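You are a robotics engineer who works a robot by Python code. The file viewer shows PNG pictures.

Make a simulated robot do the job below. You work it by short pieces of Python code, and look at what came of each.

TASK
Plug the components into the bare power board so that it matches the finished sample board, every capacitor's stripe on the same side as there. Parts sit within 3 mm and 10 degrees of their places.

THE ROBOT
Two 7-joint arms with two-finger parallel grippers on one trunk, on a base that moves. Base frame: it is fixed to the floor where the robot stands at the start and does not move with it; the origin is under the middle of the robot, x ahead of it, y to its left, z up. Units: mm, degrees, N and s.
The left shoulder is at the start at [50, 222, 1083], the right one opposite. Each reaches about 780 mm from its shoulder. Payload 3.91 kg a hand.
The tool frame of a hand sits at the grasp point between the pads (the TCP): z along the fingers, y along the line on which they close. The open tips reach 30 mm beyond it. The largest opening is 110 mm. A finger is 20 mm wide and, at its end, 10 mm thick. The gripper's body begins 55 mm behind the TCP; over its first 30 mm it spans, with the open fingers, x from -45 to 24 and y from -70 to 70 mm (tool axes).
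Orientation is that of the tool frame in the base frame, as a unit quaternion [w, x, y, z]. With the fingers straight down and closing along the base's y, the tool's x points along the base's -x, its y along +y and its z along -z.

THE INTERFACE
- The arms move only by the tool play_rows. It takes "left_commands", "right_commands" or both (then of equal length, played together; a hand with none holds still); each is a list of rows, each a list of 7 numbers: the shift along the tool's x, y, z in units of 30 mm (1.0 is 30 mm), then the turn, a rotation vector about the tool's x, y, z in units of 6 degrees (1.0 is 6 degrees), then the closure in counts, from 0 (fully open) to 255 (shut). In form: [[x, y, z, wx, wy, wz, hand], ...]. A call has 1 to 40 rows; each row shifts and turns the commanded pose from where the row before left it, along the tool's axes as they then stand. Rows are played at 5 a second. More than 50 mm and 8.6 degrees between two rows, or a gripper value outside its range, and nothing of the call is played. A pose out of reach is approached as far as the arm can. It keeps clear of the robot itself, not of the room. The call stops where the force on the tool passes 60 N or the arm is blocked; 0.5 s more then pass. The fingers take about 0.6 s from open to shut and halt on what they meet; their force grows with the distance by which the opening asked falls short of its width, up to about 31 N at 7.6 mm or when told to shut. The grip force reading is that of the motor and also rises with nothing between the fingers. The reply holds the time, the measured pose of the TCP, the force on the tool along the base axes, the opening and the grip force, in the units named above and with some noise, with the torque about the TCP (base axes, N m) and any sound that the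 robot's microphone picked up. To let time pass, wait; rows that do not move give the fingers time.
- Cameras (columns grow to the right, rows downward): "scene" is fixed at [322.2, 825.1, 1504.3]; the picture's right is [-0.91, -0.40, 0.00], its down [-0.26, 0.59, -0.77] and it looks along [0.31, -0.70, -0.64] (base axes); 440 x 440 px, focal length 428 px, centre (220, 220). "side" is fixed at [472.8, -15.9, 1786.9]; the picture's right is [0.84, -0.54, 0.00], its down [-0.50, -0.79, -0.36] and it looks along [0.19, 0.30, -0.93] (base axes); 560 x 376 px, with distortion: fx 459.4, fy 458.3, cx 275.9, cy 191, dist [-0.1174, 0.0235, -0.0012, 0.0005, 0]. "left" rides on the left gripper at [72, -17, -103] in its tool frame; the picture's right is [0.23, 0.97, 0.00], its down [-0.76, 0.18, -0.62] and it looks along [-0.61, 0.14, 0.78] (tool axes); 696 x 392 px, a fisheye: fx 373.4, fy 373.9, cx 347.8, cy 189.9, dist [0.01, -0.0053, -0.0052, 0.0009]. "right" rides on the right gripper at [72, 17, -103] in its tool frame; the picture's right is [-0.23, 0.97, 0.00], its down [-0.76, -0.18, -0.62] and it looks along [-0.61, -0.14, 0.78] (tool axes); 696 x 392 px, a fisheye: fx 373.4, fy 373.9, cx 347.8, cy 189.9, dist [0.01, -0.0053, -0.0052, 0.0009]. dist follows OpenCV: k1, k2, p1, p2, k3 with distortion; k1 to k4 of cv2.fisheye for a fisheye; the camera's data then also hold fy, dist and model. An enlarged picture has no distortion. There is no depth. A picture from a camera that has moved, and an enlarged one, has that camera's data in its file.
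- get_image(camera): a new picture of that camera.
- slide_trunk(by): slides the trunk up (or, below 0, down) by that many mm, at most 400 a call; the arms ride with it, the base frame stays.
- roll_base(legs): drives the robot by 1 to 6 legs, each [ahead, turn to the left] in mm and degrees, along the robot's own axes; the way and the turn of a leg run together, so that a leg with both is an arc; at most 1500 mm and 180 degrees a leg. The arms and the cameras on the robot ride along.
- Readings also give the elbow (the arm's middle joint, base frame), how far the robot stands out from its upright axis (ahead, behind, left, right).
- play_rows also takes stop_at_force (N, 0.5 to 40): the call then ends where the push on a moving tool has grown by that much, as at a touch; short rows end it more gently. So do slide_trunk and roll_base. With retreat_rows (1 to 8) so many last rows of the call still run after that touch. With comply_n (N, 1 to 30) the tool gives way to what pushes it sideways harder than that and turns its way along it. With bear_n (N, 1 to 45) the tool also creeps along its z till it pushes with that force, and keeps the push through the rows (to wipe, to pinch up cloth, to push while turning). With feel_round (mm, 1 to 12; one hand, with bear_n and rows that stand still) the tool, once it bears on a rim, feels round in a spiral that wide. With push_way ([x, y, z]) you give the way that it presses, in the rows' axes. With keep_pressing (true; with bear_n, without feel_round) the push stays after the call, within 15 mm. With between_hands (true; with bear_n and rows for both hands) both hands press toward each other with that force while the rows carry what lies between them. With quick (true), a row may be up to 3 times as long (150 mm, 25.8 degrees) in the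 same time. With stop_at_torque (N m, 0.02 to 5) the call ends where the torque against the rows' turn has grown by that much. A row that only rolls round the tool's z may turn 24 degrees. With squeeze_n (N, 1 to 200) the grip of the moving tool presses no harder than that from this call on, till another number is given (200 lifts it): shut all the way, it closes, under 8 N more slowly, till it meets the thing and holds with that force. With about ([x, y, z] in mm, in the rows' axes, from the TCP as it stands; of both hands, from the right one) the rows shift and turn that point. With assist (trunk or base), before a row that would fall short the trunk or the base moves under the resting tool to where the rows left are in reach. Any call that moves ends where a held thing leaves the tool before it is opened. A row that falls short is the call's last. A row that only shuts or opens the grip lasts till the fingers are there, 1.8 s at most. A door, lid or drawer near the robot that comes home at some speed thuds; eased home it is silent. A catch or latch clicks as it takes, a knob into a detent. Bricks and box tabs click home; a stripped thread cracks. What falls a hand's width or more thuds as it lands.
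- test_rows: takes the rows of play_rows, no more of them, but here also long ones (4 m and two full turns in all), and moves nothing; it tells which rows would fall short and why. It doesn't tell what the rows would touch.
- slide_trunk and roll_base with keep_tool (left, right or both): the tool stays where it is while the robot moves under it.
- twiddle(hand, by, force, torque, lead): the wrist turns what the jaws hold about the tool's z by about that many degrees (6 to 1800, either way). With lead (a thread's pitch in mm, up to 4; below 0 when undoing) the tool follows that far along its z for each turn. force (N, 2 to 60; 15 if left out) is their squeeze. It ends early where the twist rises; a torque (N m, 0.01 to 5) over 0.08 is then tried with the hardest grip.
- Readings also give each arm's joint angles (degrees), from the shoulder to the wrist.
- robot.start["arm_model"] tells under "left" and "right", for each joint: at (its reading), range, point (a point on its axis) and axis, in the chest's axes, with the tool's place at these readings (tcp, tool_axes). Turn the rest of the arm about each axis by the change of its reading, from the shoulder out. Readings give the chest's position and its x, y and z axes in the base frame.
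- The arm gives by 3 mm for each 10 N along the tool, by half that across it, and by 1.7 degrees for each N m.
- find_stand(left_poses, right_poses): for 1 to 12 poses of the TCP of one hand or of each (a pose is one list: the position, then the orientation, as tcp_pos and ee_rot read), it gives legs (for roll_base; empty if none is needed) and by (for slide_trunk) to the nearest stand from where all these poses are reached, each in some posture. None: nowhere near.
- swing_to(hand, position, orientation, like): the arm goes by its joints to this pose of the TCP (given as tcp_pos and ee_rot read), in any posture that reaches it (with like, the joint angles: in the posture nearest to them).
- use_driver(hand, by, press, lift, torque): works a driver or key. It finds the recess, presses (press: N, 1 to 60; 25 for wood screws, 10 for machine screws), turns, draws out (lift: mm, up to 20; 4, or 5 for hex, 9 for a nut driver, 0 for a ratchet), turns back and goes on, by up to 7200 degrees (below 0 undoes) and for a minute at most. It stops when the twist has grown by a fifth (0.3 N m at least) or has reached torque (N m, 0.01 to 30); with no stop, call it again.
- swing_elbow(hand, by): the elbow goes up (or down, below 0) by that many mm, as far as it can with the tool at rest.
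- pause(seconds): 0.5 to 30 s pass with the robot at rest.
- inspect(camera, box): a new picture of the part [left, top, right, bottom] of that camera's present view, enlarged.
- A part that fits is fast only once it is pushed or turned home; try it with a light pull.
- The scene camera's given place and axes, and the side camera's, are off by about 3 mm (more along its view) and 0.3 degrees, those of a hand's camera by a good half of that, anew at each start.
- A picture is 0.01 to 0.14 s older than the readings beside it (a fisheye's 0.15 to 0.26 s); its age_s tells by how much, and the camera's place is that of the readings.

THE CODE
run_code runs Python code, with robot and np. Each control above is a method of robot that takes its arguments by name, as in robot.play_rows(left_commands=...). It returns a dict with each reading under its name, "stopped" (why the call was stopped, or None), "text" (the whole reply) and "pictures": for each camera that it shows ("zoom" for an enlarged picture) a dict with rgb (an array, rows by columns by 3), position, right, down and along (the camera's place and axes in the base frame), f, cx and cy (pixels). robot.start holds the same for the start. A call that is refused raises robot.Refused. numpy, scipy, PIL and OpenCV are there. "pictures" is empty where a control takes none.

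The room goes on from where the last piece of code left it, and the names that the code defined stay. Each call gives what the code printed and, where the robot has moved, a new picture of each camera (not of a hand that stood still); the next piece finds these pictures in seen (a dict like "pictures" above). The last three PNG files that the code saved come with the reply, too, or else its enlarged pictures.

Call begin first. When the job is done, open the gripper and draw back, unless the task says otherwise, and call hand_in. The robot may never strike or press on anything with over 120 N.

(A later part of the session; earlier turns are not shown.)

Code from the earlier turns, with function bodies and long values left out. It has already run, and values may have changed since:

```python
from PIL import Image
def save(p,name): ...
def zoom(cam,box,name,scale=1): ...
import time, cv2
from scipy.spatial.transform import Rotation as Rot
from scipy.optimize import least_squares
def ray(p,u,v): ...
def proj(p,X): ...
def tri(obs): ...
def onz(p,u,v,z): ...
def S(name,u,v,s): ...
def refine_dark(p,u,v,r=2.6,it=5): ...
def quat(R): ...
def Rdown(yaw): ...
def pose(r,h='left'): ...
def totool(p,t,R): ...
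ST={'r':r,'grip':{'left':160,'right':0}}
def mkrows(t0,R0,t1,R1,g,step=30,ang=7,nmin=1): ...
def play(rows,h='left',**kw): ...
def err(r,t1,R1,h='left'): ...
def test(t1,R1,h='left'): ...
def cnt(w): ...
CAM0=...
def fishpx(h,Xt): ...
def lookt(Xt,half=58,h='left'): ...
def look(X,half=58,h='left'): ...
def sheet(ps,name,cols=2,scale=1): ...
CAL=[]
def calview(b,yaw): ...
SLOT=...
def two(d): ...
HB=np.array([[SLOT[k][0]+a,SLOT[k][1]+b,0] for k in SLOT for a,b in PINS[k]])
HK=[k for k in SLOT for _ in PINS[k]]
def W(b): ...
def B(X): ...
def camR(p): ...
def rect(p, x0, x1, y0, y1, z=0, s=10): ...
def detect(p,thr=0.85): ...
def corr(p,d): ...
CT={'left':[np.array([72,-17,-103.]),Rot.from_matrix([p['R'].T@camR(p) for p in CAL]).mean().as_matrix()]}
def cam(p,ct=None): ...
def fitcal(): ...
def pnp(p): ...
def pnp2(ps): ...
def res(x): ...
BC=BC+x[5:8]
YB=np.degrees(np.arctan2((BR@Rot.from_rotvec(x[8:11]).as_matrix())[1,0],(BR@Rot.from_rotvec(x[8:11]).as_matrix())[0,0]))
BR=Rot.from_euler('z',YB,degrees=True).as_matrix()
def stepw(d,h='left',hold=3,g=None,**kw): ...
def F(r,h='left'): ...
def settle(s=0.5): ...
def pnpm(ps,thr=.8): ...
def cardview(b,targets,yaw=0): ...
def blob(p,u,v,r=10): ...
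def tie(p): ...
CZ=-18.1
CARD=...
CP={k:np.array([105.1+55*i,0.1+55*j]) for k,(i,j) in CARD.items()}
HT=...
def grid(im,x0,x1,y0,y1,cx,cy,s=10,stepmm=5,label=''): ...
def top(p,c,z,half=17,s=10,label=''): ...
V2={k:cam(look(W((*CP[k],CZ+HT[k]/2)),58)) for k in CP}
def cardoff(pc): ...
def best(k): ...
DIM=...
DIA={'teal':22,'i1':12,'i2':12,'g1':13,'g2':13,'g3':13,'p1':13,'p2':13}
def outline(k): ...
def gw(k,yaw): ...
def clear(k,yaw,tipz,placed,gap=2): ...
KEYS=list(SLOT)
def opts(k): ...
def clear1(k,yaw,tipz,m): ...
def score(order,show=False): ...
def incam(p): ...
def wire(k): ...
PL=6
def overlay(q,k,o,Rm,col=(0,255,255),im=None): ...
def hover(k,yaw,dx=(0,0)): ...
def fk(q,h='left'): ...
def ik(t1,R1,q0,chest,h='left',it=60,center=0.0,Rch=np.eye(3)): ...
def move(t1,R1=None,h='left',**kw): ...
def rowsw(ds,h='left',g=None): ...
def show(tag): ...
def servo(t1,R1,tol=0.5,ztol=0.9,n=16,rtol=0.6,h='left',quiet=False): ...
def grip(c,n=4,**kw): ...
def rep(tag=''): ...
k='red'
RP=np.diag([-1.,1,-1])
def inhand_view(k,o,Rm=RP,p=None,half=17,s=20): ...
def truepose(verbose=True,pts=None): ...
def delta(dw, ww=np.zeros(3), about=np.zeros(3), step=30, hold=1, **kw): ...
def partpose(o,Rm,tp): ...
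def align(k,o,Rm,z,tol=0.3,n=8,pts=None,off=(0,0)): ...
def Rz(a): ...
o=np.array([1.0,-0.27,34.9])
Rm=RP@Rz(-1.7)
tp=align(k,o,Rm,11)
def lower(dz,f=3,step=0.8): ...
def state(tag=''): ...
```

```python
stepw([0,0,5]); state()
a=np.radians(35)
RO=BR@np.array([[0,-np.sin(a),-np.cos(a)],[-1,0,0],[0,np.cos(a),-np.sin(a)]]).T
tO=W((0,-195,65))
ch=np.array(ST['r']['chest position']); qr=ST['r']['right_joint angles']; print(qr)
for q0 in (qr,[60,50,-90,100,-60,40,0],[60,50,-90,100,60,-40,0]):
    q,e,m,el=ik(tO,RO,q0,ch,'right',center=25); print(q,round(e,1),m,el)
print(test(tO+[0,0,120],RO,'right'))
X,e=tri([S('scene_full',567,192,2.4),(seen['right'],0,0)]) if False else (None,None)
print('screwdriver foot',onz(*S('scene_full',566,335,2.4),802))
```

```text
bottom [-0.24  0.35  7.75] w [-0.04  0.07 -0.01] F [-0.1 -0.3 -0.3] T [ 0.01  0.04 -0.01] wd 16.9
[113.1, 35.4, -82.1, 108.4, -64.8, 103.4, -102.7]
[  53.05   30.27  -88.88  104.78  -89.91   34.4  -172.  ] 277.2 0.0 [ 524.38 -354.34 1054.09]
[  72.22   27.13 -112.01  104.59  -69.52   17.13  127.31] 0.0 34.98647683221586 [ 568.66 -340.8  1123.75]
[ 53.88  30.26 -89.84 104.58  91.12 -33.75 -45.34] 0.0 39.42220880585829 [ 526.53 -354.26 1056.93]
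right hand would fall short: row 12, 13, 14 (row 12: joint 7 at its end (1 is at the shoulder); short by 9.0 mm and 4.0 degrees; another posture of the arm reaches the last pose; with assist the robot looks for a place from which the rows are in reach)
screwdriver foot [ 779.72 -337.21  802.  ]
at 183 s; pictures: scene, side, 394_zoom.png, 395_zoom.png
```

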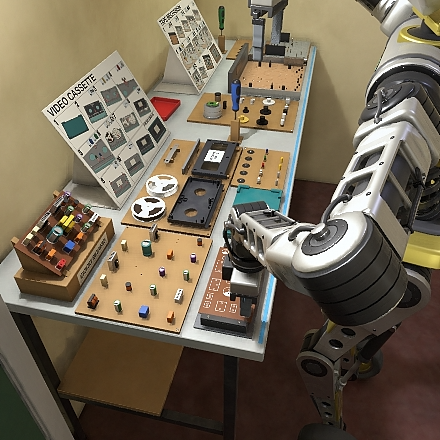

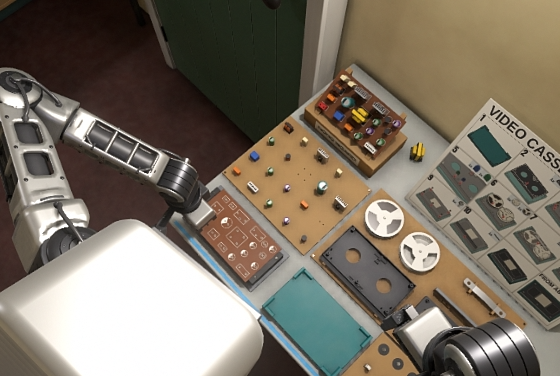

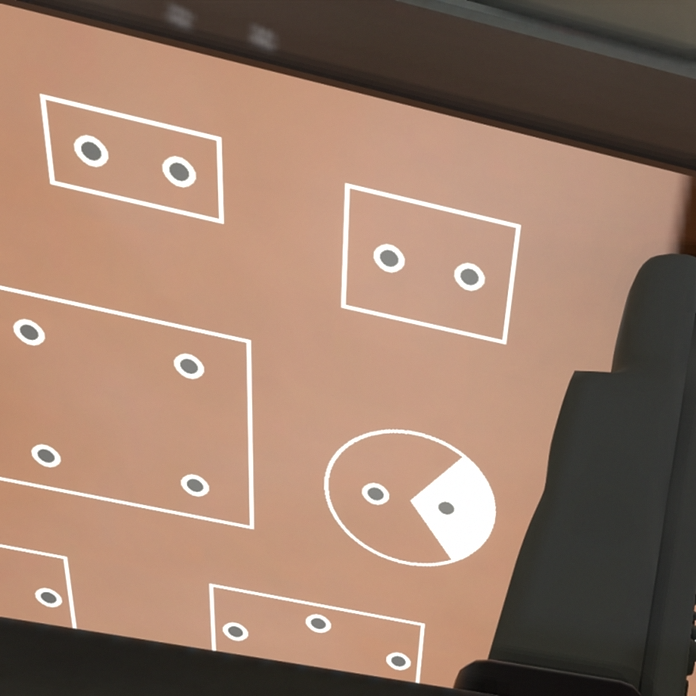

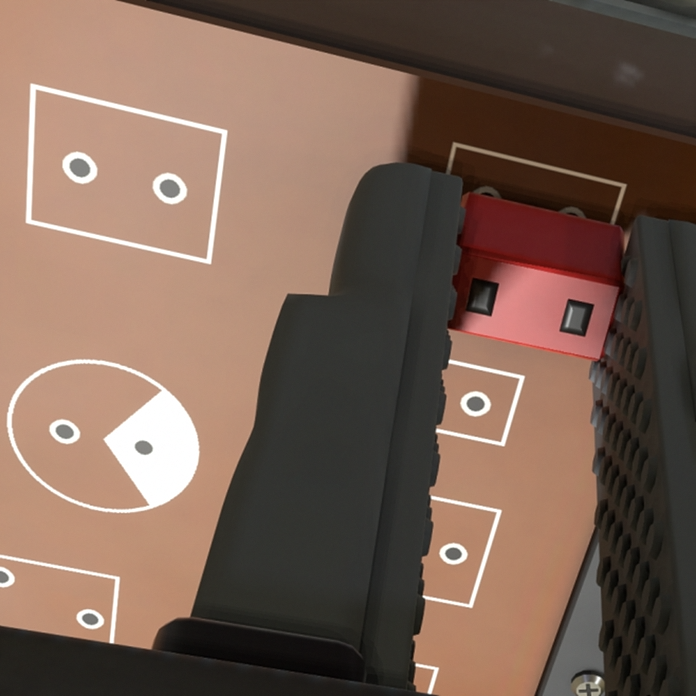

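```python
t,R=pose(ST['r'],'right')
move([620,-100,1150],Rdown(-90),h='right'); r=move([620,-80,1120],Rdown(-180),h='right'); print(r['right_joint angles'])
tx=test(tO+[0,0,130],RO,'right'); print(tx)
if 'every' in tx:
    r=move(tO+[0,0,130],RO,h='right'); print(r['right_joint angles'],r['right_elbow']); print(test(tO,RO,'right'))
```

```text
[124.5, 28.8, -109.6, 113.5, -63.1, 77.7, 76.6]
every row is in reach
[100.3, 27.0, -118.6, 117.7, -48.6, 13.8, 129.8] [578.6, -341.3, 1253.2]
every row is in reach
at 192 s; pictures: scene, right, side
```

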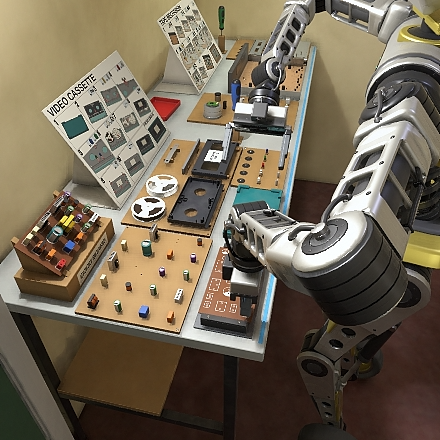

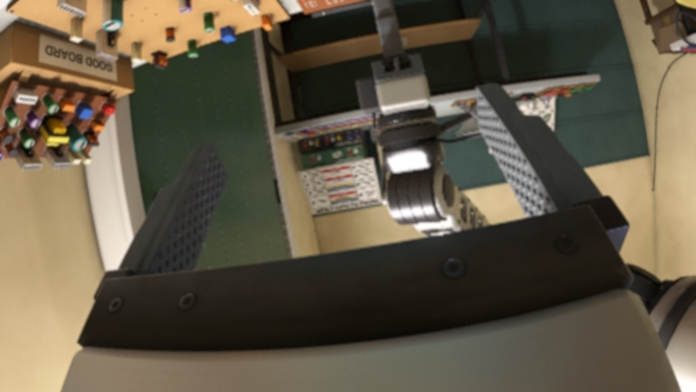

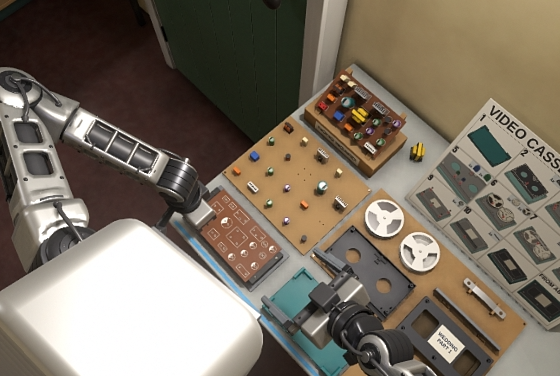

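```python
r=move(tO+[0,0,60],RO,h='right',step=20)
r=move(tO+[0,0,5],RO,h='right',step=5,stop_at_force=5); settle(); print(r['right_tcp_pos'],r['right_joint angles'])
CT['right']=[np.array([72,17,-103.]),camR(CAM0['right'])]
def sideview(X,half=30,scale=1):
    p=look(X,half,'right'); return p
def upright(p,X,size=50,s=16,gam=.8):
    # virtual level view about X
    q=cam(p) if 'fix' not in p else p['fix']; d=np.array(X)-q['position']; d/=np.linalg.norm(d)
    rt=np.cross(d,[0,0,1]); rt/=np.linalg.norm(rt); up=np.cross(rt,d)
    xs=np.arange(-size/2,size/2,1/s); U,V=np.meshgrid(xs,xs)
    uv=proj(q,X+U[...,None]*rt-V[...,None]*up).astype(np.float32)
    im=cv2.remap(p['rgb'],uv[...,0],uv[...,1],cv2.INTER_CUBIC)
    return np.clip((im/255.)**gam*255,0,255).astype(np.uint8)
X=W((*SLOT[k],8)); p=sideview(X,40)
sheet([upright(p,X,50,20)],'h',1)
```

```text
[575.9, 69.3, 896.7] [79.6, 24.2, -120.3, 105.2, -52.9, 11.2, 115.7]
at 197 s; pictures: scene, right, side, h.png
```

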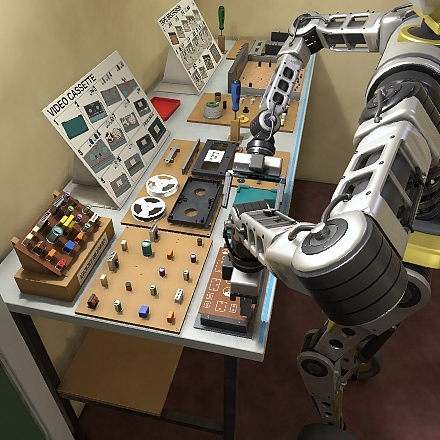

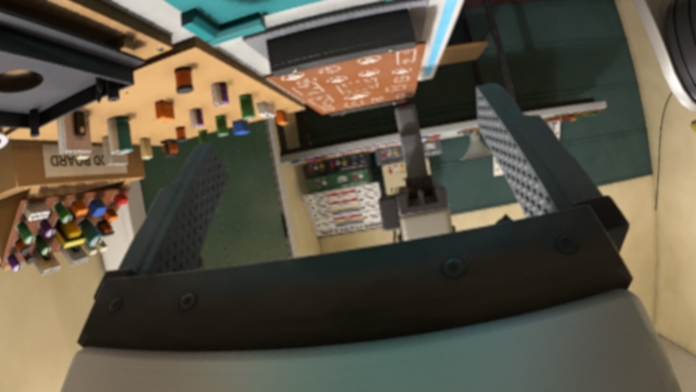

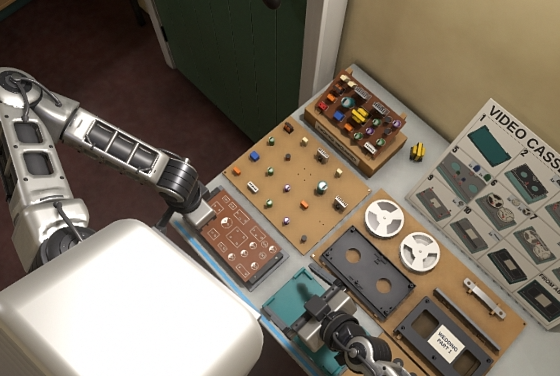

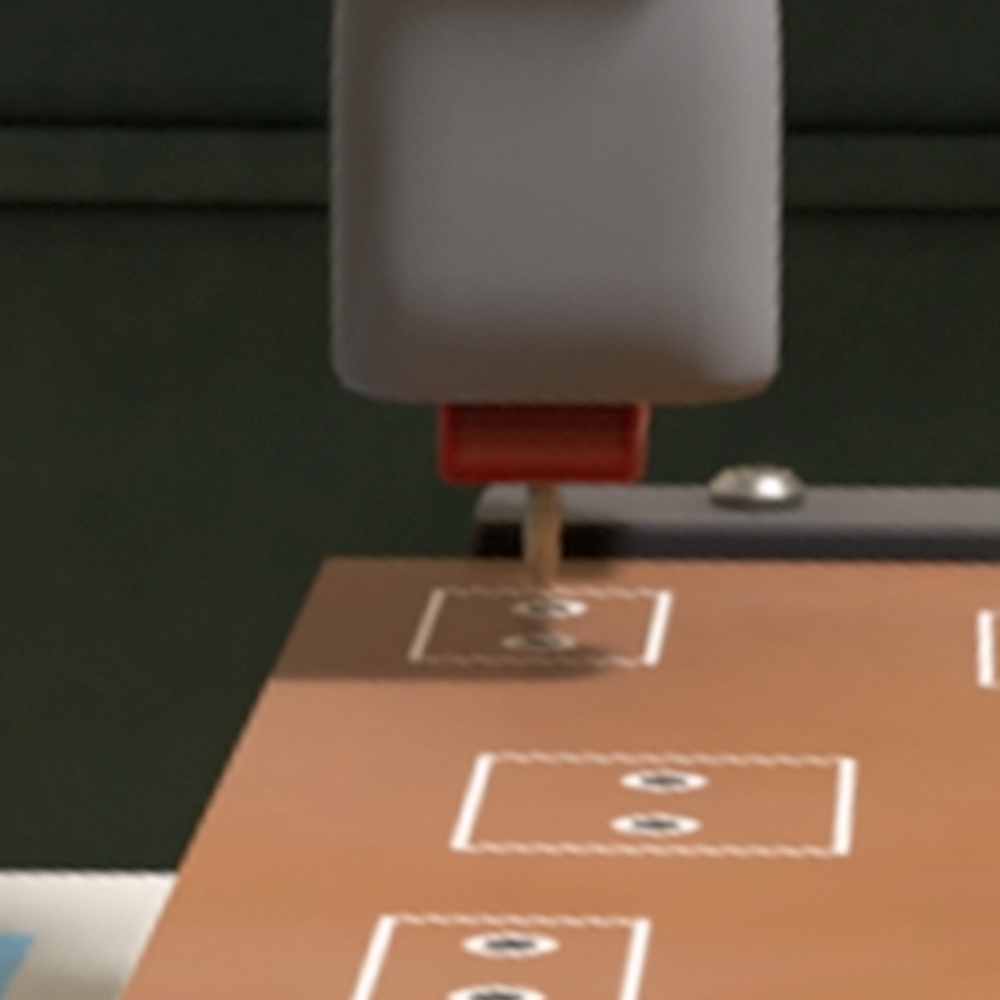

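```python
def Rx(a): return Rot.from_euler('x',a,degrees=True).as_matrix()
def Ry(a): return Rot.from_euler('y',a,degrees=True).as_matrix()
# bottom shifted +0.6 in y against the top
Rm=RP@Rx(2.4)@Rz(-1.7); o=np.array([1.0,-0.2+0.58,34.9])
print(o+Rm@[0,0,14],o+Rm@[0,0,-6])
tp=align(k,o,Rm,8,tol=.35,n=4); state()
for i in range(12):
    stepw([0,0,-.8]); b,f=state()
    if f[2]>5 or b[2]<0.3: break
X=W((*SLOT[k],8)); p=sideview(X,40)
sheet(inhand_view(k,o,Rm)+[upright(p,X,35,20)],'h',3,.85)
```

```text
[ 1.   -0.21 20.91] [ 1.    0.63 40.89]
 align 0 e [ 0.38 -1.17 -0.46] w [ 2.38  0.17 -0.03] n 21
 align 1 e [-0.65  0.15 -0.16] w [ 0.06  0.08 -0.01] n 21
 align 2 e [ 0.63 -0.62 -0.24] w [ 0.09  0.17 -0.03] n 21
 align 3 e [-0.55  0.12 -0.24] w [ 0.12  0.16 -0.04] n 21
 bottom [ 0.57 -0.13  8.24] w [ 0.12  0.16 -0.04] F [-0.36  0.03  0.1 ] T [-0.06  0.    0.05] wd 16.9
 bottom [ 0.54 -0.16  7.14] w [ 0.1   0.18 -0.04] F [-0.29 -0.27  0.09] T [-0.01 -0.02 -0.01] wd 16.9
 bottom [-0.15 -0.15  6.82] w [ 0.14  0.26 -0.08] F [-1.19  0.37  2.18] T [-0.02  0.07 -0.03] wd 16.9
 bottom [-0.13 -0.15  6.82] w [ 0.13  0.27 -0.08] F [-1.74  0.41  1.81] T [-0.01  0.1  -0.04] wd 16.9
 bottom [-0.14 -0.31  5.8 ] w [ 0.09  0.14 -0.09] F [-1.66  0.62  2.87] T [-0.01  0.05 -0.02] wd 16.9
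 bottom [-0.11 -0.43  5.01] w [ 0.09  0.11 -0.11] F [-1.26  0.16  3.55] T [-0.01  0.05 -0.04] wd 16.9
 bottom [-0.21 -0.43  5.06] w [ 0.18  0.16 -0.19] F [-0.88  0.74  5.43] T [-0.01  0.06 -0.09] wd 16.9
at 206 s; pictures: scene, left, side, h.png
```

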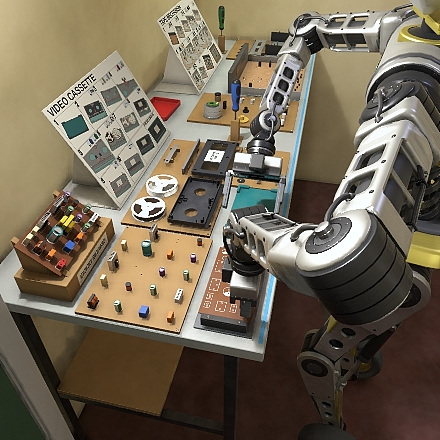

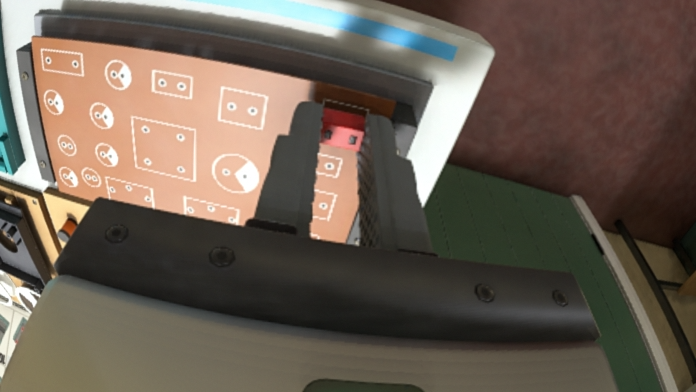

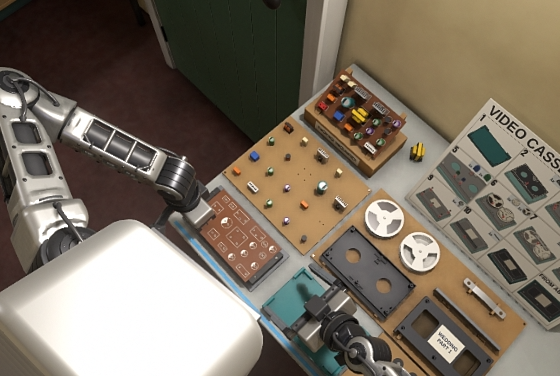

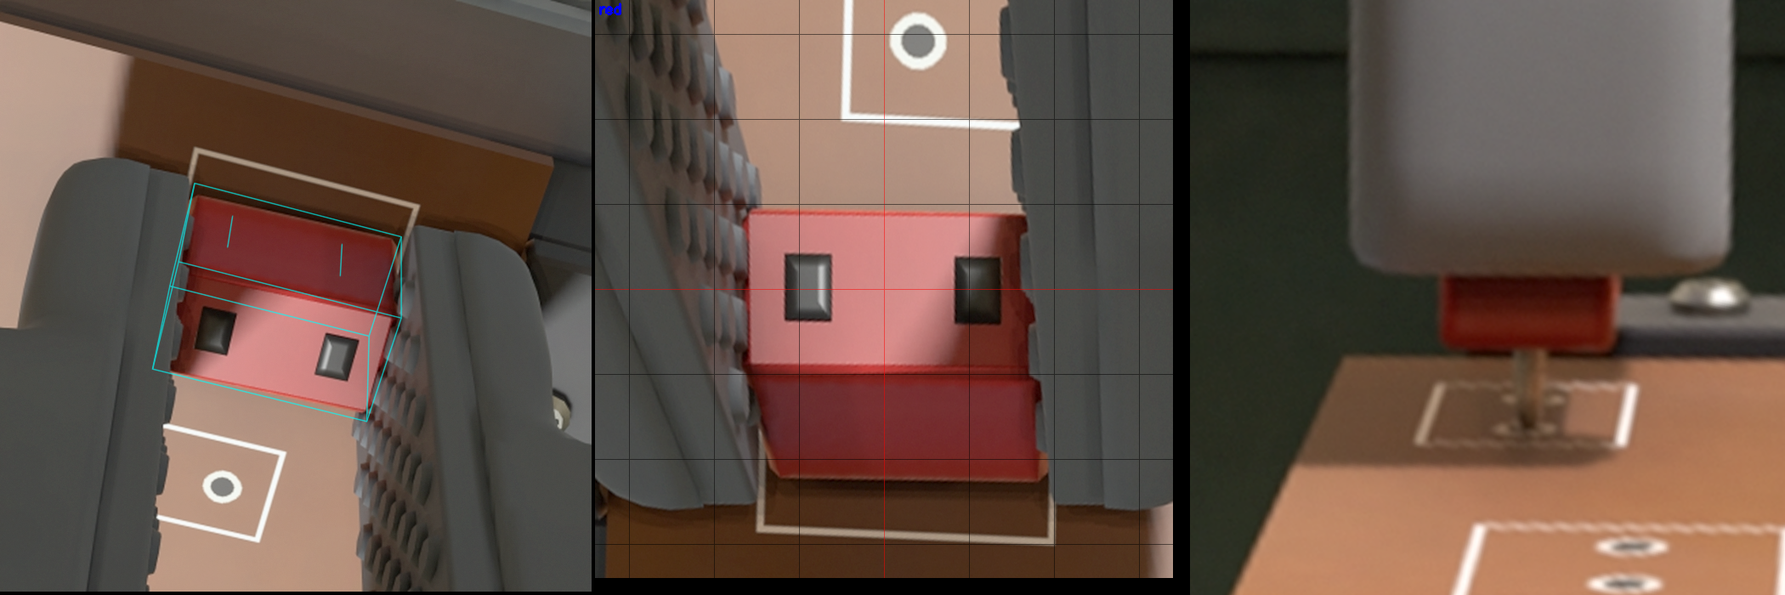

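```python
for i in range(14):
    stepw([0,0,-1]); b,f=state()
    if f[2]>15 or b[2]<0.2: break
X=W((*SLOT[k],8)); p=sideview(X,40)
sheet(inhand_view(k,o,Rm)+[upright(p,X,35,20)],'h',3,.85)
```

```text
bottom [-0.21 -0.47  4.9 ] w [ 0.21  0.15 -0.2 ] F [-1.58  1.33  8.22] T [ 0.04  0.02 -0.09] wd 16.9
 bottom [-0.15 -0.51  4.15] w [ 0.18  0.12 -0.21] F [-1.59  1.7   9.43] T [ 0.04  0.09 -0.07] wd 16.9
 bottom [-0.18 -0.34  3.56] w [ 0.2  0.1 -0.2] F [-1.67  1.36  9.48] T [ 0.01  0.03 -0.12] wd 16.9
 bottom [-0.18 -0.28  2.78] w [ 0.19  0.12 -0.21] F [-1.75  1.21  9.3 ] T [ 0.03  0.07 -0.12] wd 16.9
 bottom [-0.13 -0.3   2.07] w [ 0.14  0.09 -0.21] F [-1.77  1.02 10.04] T [ 0.02  0.07 -0.08] wd 16.9
['heard: snap']
 bottom [-0.12 -0.25 -0.43] w [ 0.06  0.23 -0.2 ] F [-3.05  0.39  7.35] T [ 0.01  0.11 -0.16] wd 16.9
at 212 s; pictures: scene, left, side, h.png
```

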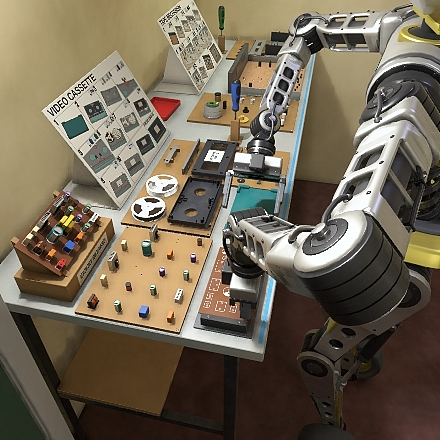

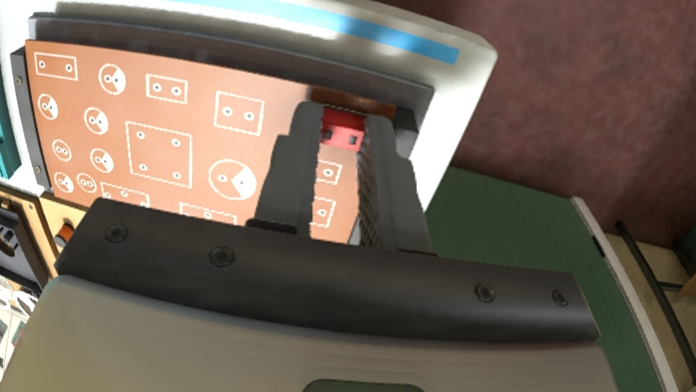

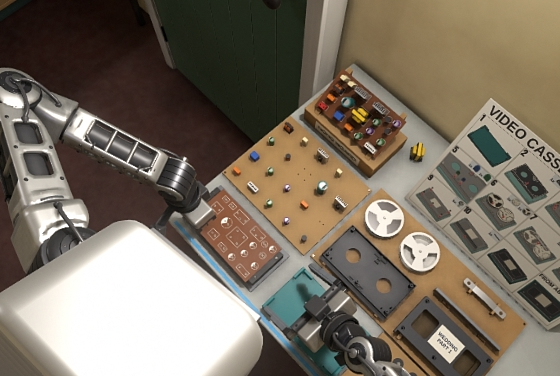

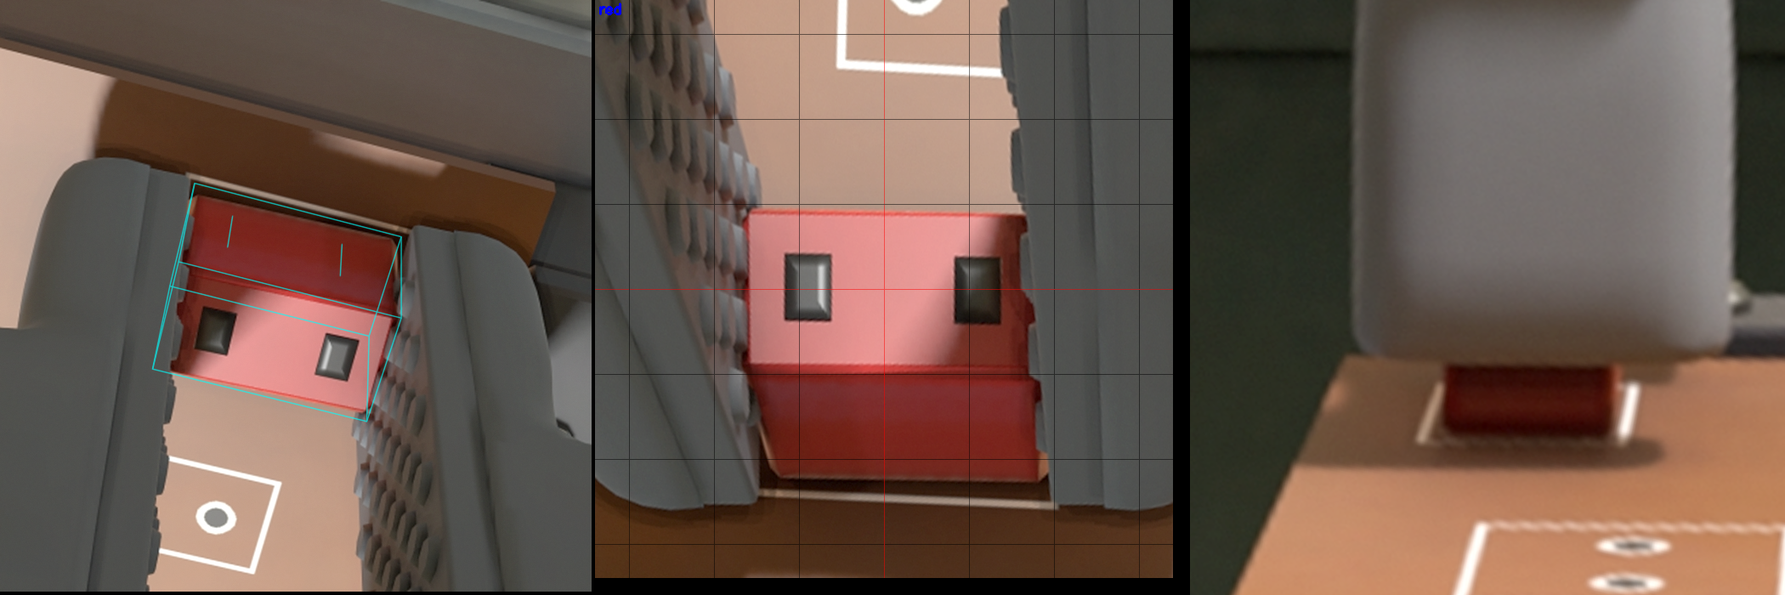

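```python
for i in range(8):
    stepw([0,0,.7]); b,f=state()
    if f[2]<-2 or b[2]>0.5: break
stepw([0,0,-.7]); state()
grip(cnt(18+4),5); rep('opened')
delta(np.array([0,0,25.]),step=5); settle(); rep()
X=W((*SLOT[k],8)); p=sideview(X,40)
tp=truepose(); pl=look(X,58); x,n,e=pnpm(tp[3]); q=corr(cam(pl),x)
sheet([overlay(q,k,W(SLOT[k]),BR),top(q,SLOT[k],HT[k],17,20),upright(p,X,35,20)],'h',3,.85)
DONE=['red']
```

```text
bottom [-0.12 -0.25 -0.44] w [ 0.05  0.25 -0.21] F [-2.41 -0.24  5.74] T [ 0.    0.12 -0.11] wd 16.9
 bottom [-0.12 -0.25 -0.37] w [ 0.08  0.34 -0.22] F [-2.25 -0.49  2.87] T [ 0.01  0.09 -0.12] wd 16.9
 bottom [-0.11 -0.25 -0.37] w [ 0.07  0.35 -0.22] F [-2.1  -0.88  0.23] T [-0.05  0.1  -0.11] wd 16.9
 bottom [-0.11 -0.25 -0.38] w [ 0.07  0.35 -0.22] F [-2.34 -0.87  0.13] T [-0.02  0.07 -0.11] wd 16.9
 bottom [-0.11 -0.23 -0.44] w [ 0.02  0.3  -0.2 ] F [-2.2  -0.91 -3.13] T [ 0.01  0.11 -0.12] wd 16.9
 bottom [-0.11 -0.23 -0.44] w [ 0.02  0.29 -0.2 ] F [-2.28 -1.04 -2.64] T [-0.03  0.09 -0.09] wd 16.9
opened tcp [-38.82  76.57  33.87] F [-0.46 -0.23 -0.48] T [-0.01  0.03 -0.05] w 21.7 gf 0.1
 tcp [-39.62  76.11  59.77] F [-0.2  -0.32 -0.04] T [0.03 0.03 0.01] w 21.7 gf 0.1
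pnp n 23 e 0.05 true [-39.15  74.01  19.77] read [-39.66  74.51  19.8 ] rot [-2.27  0.08  1.69]
at 220 s; pictures: scene, left, side, h.png
```

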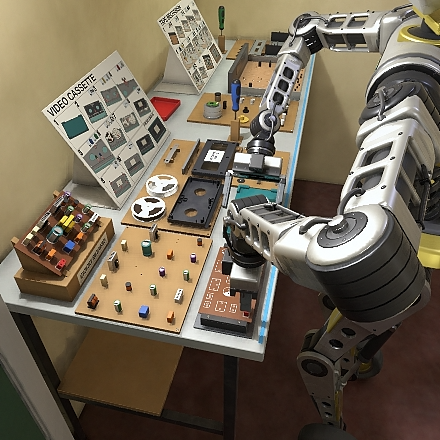

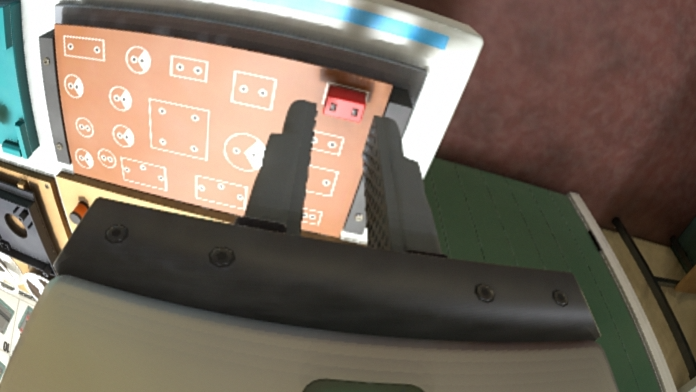

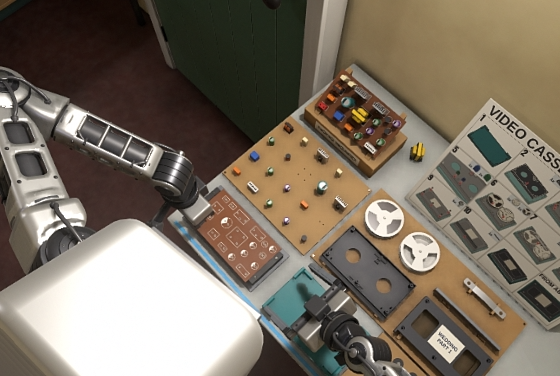

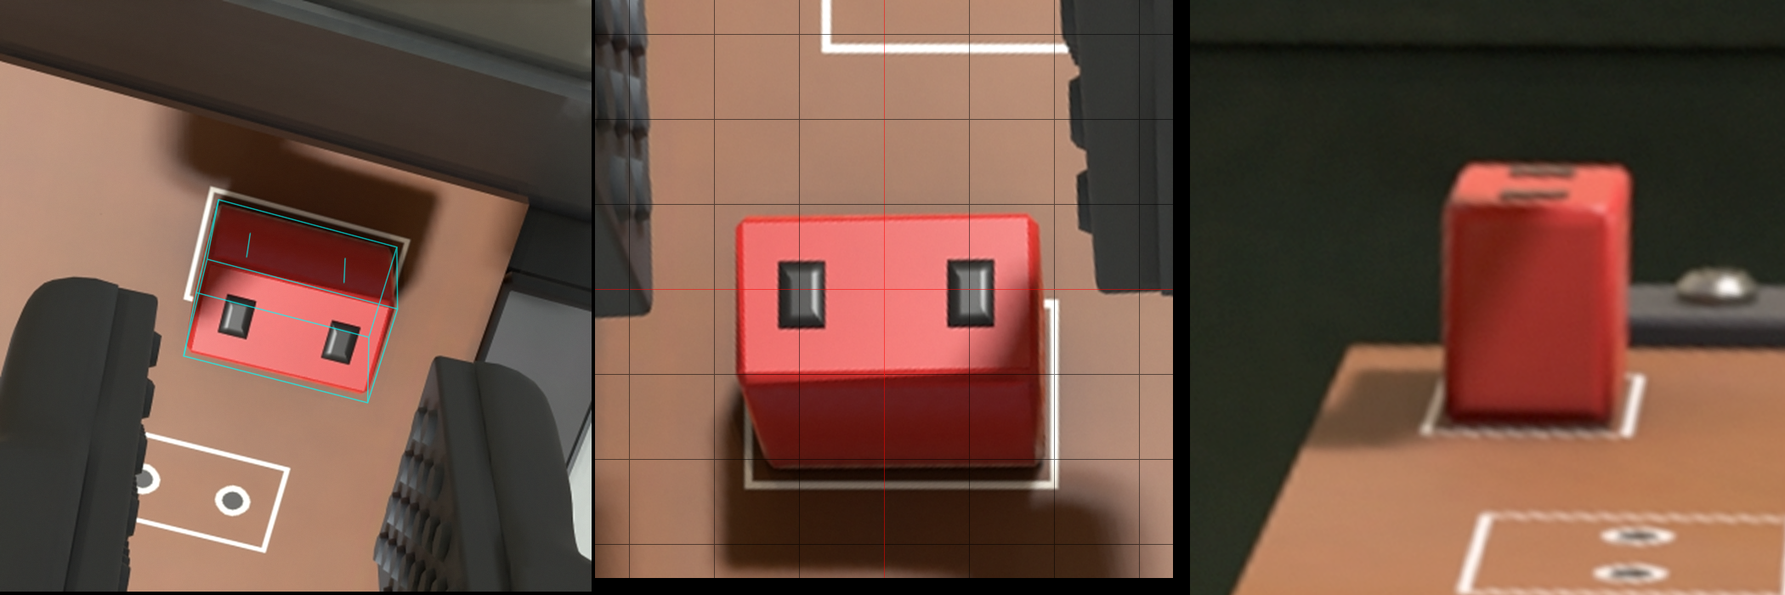

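```python
from scipy.ndimage import map_coordinates as mc, gaussian_filter as gf
from scipy.optimize import minimize
def plane(q,org,Rp,z,half=17,s=20):
    xs=np.arange(half,-half,-1/s); Y,X=np.meshgrid(xs,xs)
    uv=proj(q,org+np.stack([X,Y,np.full_like(X,z)],-1)@Rp.T).astype(np.float32)
    return cv2.remap(q['rgb'],uv[...,0],uv[...,1],cv2.INTER_CUBIC)
def rectpts(a,b,cx=0,cy=0,n=24,f=.8):
    s=np.linspace(-f,f,n); o=np.ones(n)
    return [(np.stack([cx+a*sg*o,cy+b*s],1),np.tile([1.,0],(n,1))) for sg in(1,-1)]+[(np.stack([cx+a*s,cy+b*sg*o],1),np.tile([0,1.],(n,1))) for sg in(1,-1)]
def circpts(r,n=12):
    out=[]
    for j in range(6):
        a=(j+np.arange(n)/n)*np.pi/3; N=np.stack([np.cos(a),np.sin(a)],1); out.append((r*N,N))
    return out
def topshape(k):
    if k=='teal': return circpts(7.85)
    if k in('i1','i2'): return circpts(5.9)
    if k in DIA: return circpts(4.6)
    if k=='white': return sum([rectpts(2,1.35,0,y,6) for y in(-10,-6,-2,2,6,10)],[])
    if k=='red': return sum([rectpts(2,1.35,0,y,6) for y in(-5,5)],[])
    if k.startswith('hs'): return sum([rectpts(3.5,.55,4.4,y,8)[2:]+rectpts(3.5,.3,4.4,y,3)[:1] for y in np.linspace(-14.35,14.35,8)],[])+rectpts(1.1,14.7,-.45,0)
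    if k=='choke': return rectpts(2.7,10.7)
    return rectpts(DIM[k][0]/2-.7,DIM[k][1]/2-.7)
def findtop(k,im,half=17,s=20,rng=3,yaw=True,sig=.18):
    L=np.log(im.astype(float)+12); gx=-gf(L,(sig*s,sig*s,0),order=(1,0,0)); gy=-gf(L,(sig*s,sig*s,0),order=(0,1,0))
    sh=topshape(k); P=np.concatenate([a for a,b in sh]); N=np.concatenate([b for a,b in sh]); ix=np.concatenate([[i]*len(a) for i,(a,b) in enumerate(sh)])
    def sc(x):
        c,sn=np.cos(np.radians(x[2])),np.sin(np.radians(x[2])); M=np.array([[c,-sn],[sn,c]]); p=P@M.T+x[:2]; n=N@M.T
        co=[(half-p[:,0])*s,(half-p[:,1])*s]
        g=np.sqrt(sum((mc(gx[...,c],co,order=1)*n[:,0]+mc(gy[...,c],co,order=1)*n[:,1])**2 for c in range(3)))
        return -np.log(np.bincount(ix,g)/np.bincount(ix)+.003).mean()
    g=np.arange(-rng,rng+.01,.3); c=min(([a,b,0] for a in g for b in g),key=lambda x:sc(np.array(x)))
    if k in DIA or not yaw:
        r=minimize(lambda x:sc(np.array([*x,0])),c[:2],method='Nelder-Mead',options=dict(initial_simplex=np.array(c[:2])+[[0,0],[.15,0],[0,.15]],xatol=.01,fatol=1e-3)); return np.array([*r.x,0])
    r=minimize(sc,c,method='Nelder-Mead',options=dict(initial_simplex=np.array(c)+[[0,0,0],[.15,0,0],[0,.15,0],[0,0,1.5]],xatol=.02,fatol=1e-3)); return r.x
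def drawtop(k,im,x,half=17,s=20,label=''):
    im=np.clip((im/255.)**.75*255,0,255).astype(np.uint8).copy()
    c,sn=np.cos(np.radians(x[2])),np.sin(np.radians(x[2])); M=np.array([[c,-sn],[sn,c]])
    for P,N in topshape(k):
        for p in (P@M.T+x[:2])[::2]: cv2.circle(im,(int(round((half-p[1])*s)),int(round((half-p[0])*s))),1,(0,255,255),-1)
    cv2.putText(im,label,(4,22),0,.7,(0,0,255),2); return im
ims=[]
for k in CP:
    for nm,q in (('V1',best(k)),('V2',V2[k])):
        if (nm=='V1' and (CARD[k][0]==3 or k in('red','hsB'))) or (nm=='V2' and (CARD[k][0]==0 or k in('g3','hsB'))): continue
        im=plane(q,W((*CP[k],CZ)),BR,HT[k]); x=findtop(k,im); print(k,nm,x,'view',((B(q['position'])[:2]-CP[k])/(B(q['position'])[2]-CZ-HT[k])))
        if k in('orA','blue','choke','crA','hsA','i2','crB','white') and (nm=='V2' or CARD[k][0]==0): ims.append(drawtop(k,im,x,label=k))
sheet(ims,'h',4,.6)
```

```text
orA V1 [-0.28 -0.76  0.39] view [-0.43 -0.49]
white V1 [-0.05 -0.05 -0.01] view [-0.43 -0.27]
g1 V1 [-0.26 -0.    0.  ] view [-0.44 -0.07]
p1 V1 [-0.2   0.03  0.  ] view [-0.43  0.15]
i1 V1 [-0.15  0.04  0.  ] view [-0.43  0.36]
blue V1 [ 0.05 -0.22  0.45] view [-0.64 -0.49]
blue V2 [0.1  0.02 0.84] view [-0.27 -0.53]
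g2 V1 [-0.17 -0.2   0.  ] view [-0.66 -0.28]
g2 V2 [-0.16 -0.03  0.  ] view [-0.28 -0.31]
p2 V1 [-0.29 -0.02  0.  ] view [-0.65 -0.06]
p2 V2 [-0.21 -0.06  0.  ] view [-0.27 -0.07]
orB V1 [-0.97  0.27  0.75] view [-0.65  0.15]
orB V2 [-0.45  0.09  0.  ] view [-0.27  0.16]
red V2 [-0.3   0.15  0.  ] view [-0.27  0.39]
g3 V1 [-0.23 -0.22  0.  ] view [-0.88 -0.5 ]
i2 V1 [-0.14 -0.07  0.  ] view [-0.86 -0.28]
i2 V2 [-0.01  0.11  0.  ] view [-0.5 -0.3]
teal V1 [0.2  0.12 0.  ] view [-0.91  0.16]
teal V2 [ 0.25 -0.22  0.  ] view [-0.54  0.18]
choke V2 [0.4  0.55 0.  ] view [-0.75 -0.54]
crA V2 [ 0.13  0.15 -0.96] view [-0.76 -0.31]
hsA V2 [ 0.1  -0.    0.02] view [-0.79 -0.07]
crB V2 [ 0.25 -0.38 -0.01] view [-0.76  0.17]
at 220 s; pictures: h.png
```

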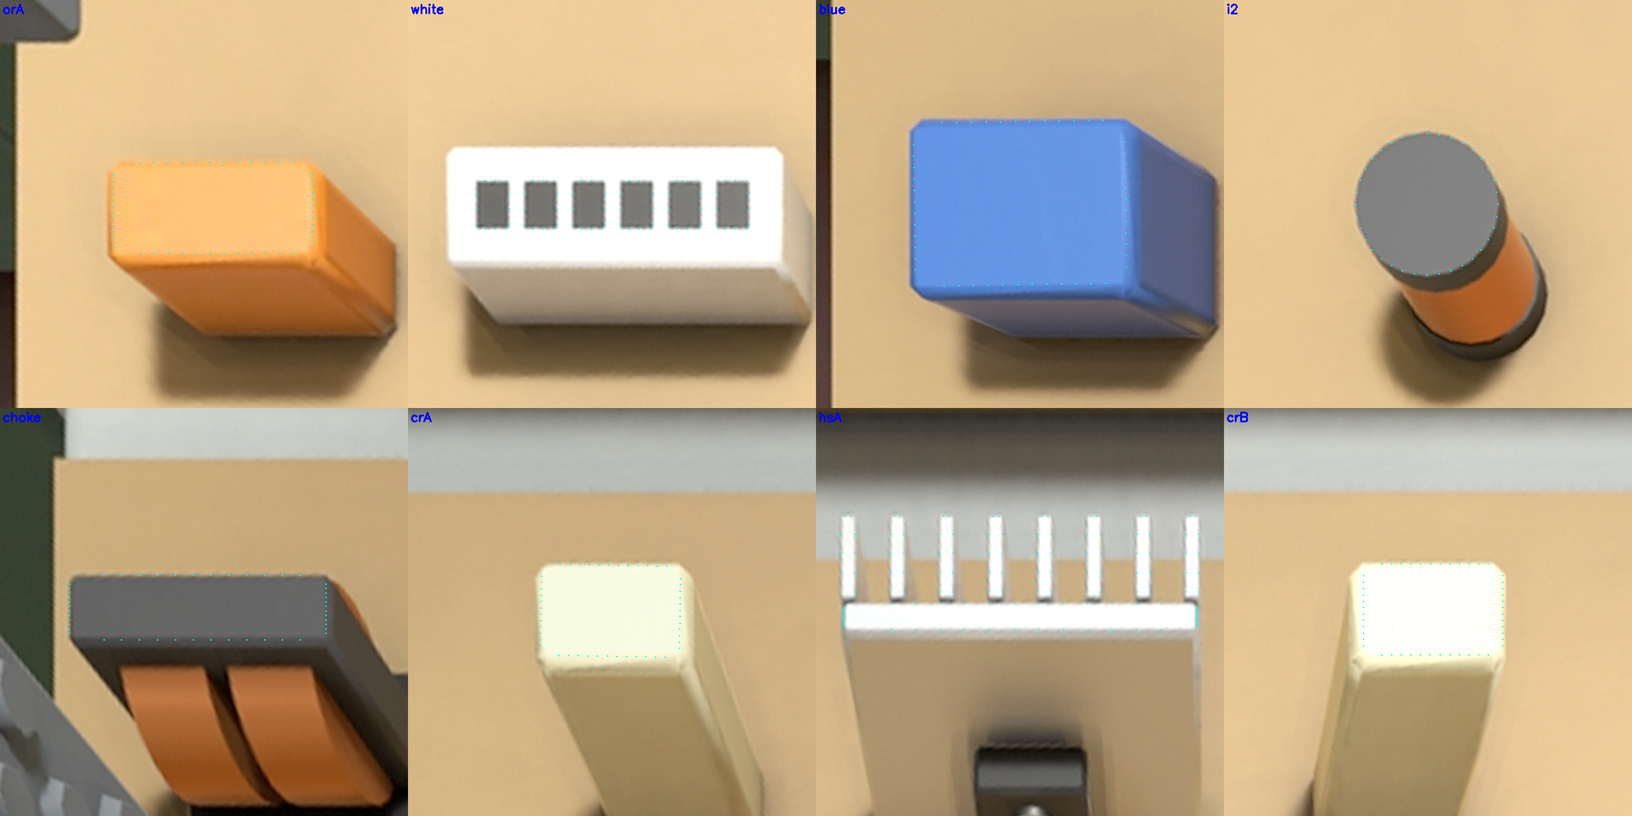

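```python
HT.update(orA=16,orB=16,choke=22,g1=22.2,g2=22.2,g3=22.2,p1=17.2,p2=17.2,teal=32.3)
OS={k:np.array([DIA[k]/2+1]*2 if k in DIA else [DIM[k][0]/2+1,DIM[k][1]/2+1]) for k in SLOT}
def outpts():
    P=[];N=[];K=[]
    for k in SLOT:
        if k in DIA:
            a=np.radians(np.arange(0,360,12)); 
            if k[0]!='i': a=a[np.abs(np.degrees(a)-90)>68]
            n=np.stack([np.cos(a),np.sin(a)],1); p=n*OS[k][0]
        else:
            a,b=OS[k]; p=[];n=[]
            for sg in(1,-1):
                for y in np.arange(-b+2,b-1.9,2): p.append((sg*a,y)); n.append((sg,0))
                for x in np.arange(-a+2,a-1.9,1.5): p.append((x,sg*b)); n.append((0,sg))
            p=np.array(p);n=np.array(n,float)
        P.append(p+SLOT[k]);N.append(n);K+=[k]*len(p)
    z=lambda A:np.c_[np.concatenate(A),np.zeros(len(K))]
    return z(P),z(N),np.array(K)
OP,ON,OK=outpts()
def visible(q,P,placed):
    c=B(q['position']); vis=np.ones(len(P),bool); D=(c-P)/(c[2]-P[:,2:3])
    for m in placed:
        for z in np.linspace(0,HT[m],9):
            X=(P+D*z)[:,:2]-SLOT[m]
            vis&=~((np.hypot(*X.T)<DIA[m]/2+.7) if m in DIA else (np.abs(X)<np.array(DIM[m])/2+.7).all(1))
    return vis
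def lines(q,rng,placed):
    ss=np.arange(-rng-.8,rng+.801,.05); G=np.log(q['rgb'][...,2].astype(float)+8)
    uv=proj(q,W(OP)); ok=(uv>12).all(1)&(uv<G.shape[0]-12).all(1)&visible(q,OP,placed); I=np.where(ok)[0]
    if len(I)==0: return I,np.zeros((0,2))
    uv=proj(q,W(OP[I,None]+ON[I,None]*ss[:,None])); pr=gf(mc(G,[uv[...,1],uv[...,0]],order=1,mode='nearest'),(0,2))
    d=11; rid=np.minimum(pr[:,d:-d]-pr[:,:-2*d],pr[:,d:-d]-pr[:,2*d:]); j=rid.argmax(1); s2=ss[d:-d]
    good=(rid.max(1)>.25)&(j>2)&(j<rid.shape[1]-3)
    w=np.clip(rid-rid.max(1,keepdims=True)*.5,0,None)*(np.abs(s2[None]-s2[j][:,None])<.4); off=(w*s2).sum(1)/(w.sum(1)+1e-9)
    return I[good],proj(q,W(OP[I]+ON[I]*off[:,None]))[good]
def bproj(q,uv):
    d=q['along']+np.outer((uv[:,0]-q['cx'])/q['f'],q['right'])+np.outer((uv[:,1]-q['cy'])/q['f'],q['down'])
    return B(q['position']+d*((BC[2]-q['position'][2])/d[:,2:3]))
acc={}
for i in range(0,len(CAL),2):
    x,n,e=pnpm(CAL[i:i+2])
    for p in CAL[i:i+2]:
        q=corr(cam(p),x); I,uv=lines(q,.8,[]); d=((bproj(q,uv)-OP[I])*ON[I]).sum(1)
        for ii,dd in zip(I,d): acc.setdefault((OK[ii],0 if OK[ii] in DIA else int(abs(ON[ii,1])>.5)),[]).append(dd)
for (m,a),v in acc.items():
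    if m in DIA: OS[m]+=np.median(v)
    else: OS[m][a]+=np.median(v)
print(OS); OP,ON,OK=outpts()
def locate(ps,placed,x0=None):
    Hs=[]
    for p in ps:
        idx,uv,off=detect(cam(p) if x0 is None else corr(cam(p),x0),.8)
        g=np.array([HK[i] not in placed for i in idx],bool)
        if off is not None and g.any() and np.linalg.norm(off)<3.5: Hs.append((p,idx[g],uv[g]))
    x=np.zeros(6) if x0 is None else x0.copy()
    def solve(Ls,x,fs):
        def f(x):
            o=[x[:3]/2*.05,x[3:]/.002*.05]
            for p,idx,uv in Hs: o.append((bproj(corr(cam(p),x),uv)-HB[idx])[:,:2].ravel()*1.5)
            for p,I,uv in Ls:
                if len(I): o.append(((bproj(corr(cam(p),x),uv)-OP[I])*ON[I]).sum(1))
            return np.concatenate(o)
        return least_squares(f,x,x_scale=[1,1,1,.01,.01,.01],loss='cauchy' if Ls else 'soft_l1',f_scale=fs)
    nh=sum(len(h[1]) for h in Hs)
    if nh: x=solve([],x,.3).x
    for rng,fs in (((.9,.15),(.5,.08)) if nh>=3 else ((2.2,.6),(1.2,.25),(.5,.08))):
        Ls=[(p,*lines(corr(cam(p),x),rng,placed)) for p in ps]; s=solve(Ls,x,fs); x=s.x
    return x,nh,int((np.abs(s.fun[6+2*nh:])<.12).sum())
def boardshots():
    out=[]
    for box in ([70,0,280,210],[240,0,450,210],[410,20,620,230]):
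        p=dict(robot.inspect(camera='left',box=box)['pictures']['zoom']); p['t'],p['R']=pose(ST['r']); p['h']='left'; out.append(p)
    return out
def tool_from(p,x):
    q=corr(cam(p),x); R=camR(q)@CT['left'][1].T; return q['position']-R@CT['left'][0],R
ps=boardshots(); t0=time.time()
x,n,e=pnpm(ps); t,R=tool_from(ps[0],x); print(B(t+R@[0,0,40]),n,e)
x,nh,nl=locate(ps,DONE); t,R=tool_from(ps[0],x); print(B(t+R@[0,0,40]),nh,nl)
x,nh,nl=locate(ps,KEYS); t,R=tool_from(ps[0],x); print(B(t+R@[0,0,40]),nh,nl,time.time()-t0)
sheet(ps,'h',3,.4)
```

```text
{'red': array([5.75, 9.84]), 'orA': array([5.29, 9.76]), 'choke': array([ 8.88, 11.77]), 'crA': array([5.3 , 7.36]), 'crB': array([5.26, 7.25]), 'hsA': array([ 8.88, 15.86]), 'hsB': array([ 8.88, 15.77]), 'teal': array([11.86, 11.86]), 'blue': array([ 8.26, 10.36]), 'orB': array([5.27, 9.78]), 'T': array([15.79, 17.76]), 'g1': array([7.34, 7.34]), 'p1': array([7.35, 7.35]), 'g2': array([7.36, 7.36]), 'i1': array([6.76, 6.76]), 'p2': array([7.28, 7.28]), 'i2': array([6.76, 6.76]), 'g3': array([7.28, 7.28]), 'white': array([ 5.76, 14.78])}
[-39.13  74.03  19.82] 39 0.0529980726423251
[-38.99  74.08  19.7 ] 39 534
[-38.92  74.1   19.69] 0 194 11.53813099861145
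at 220 s; pictures: h.png
```

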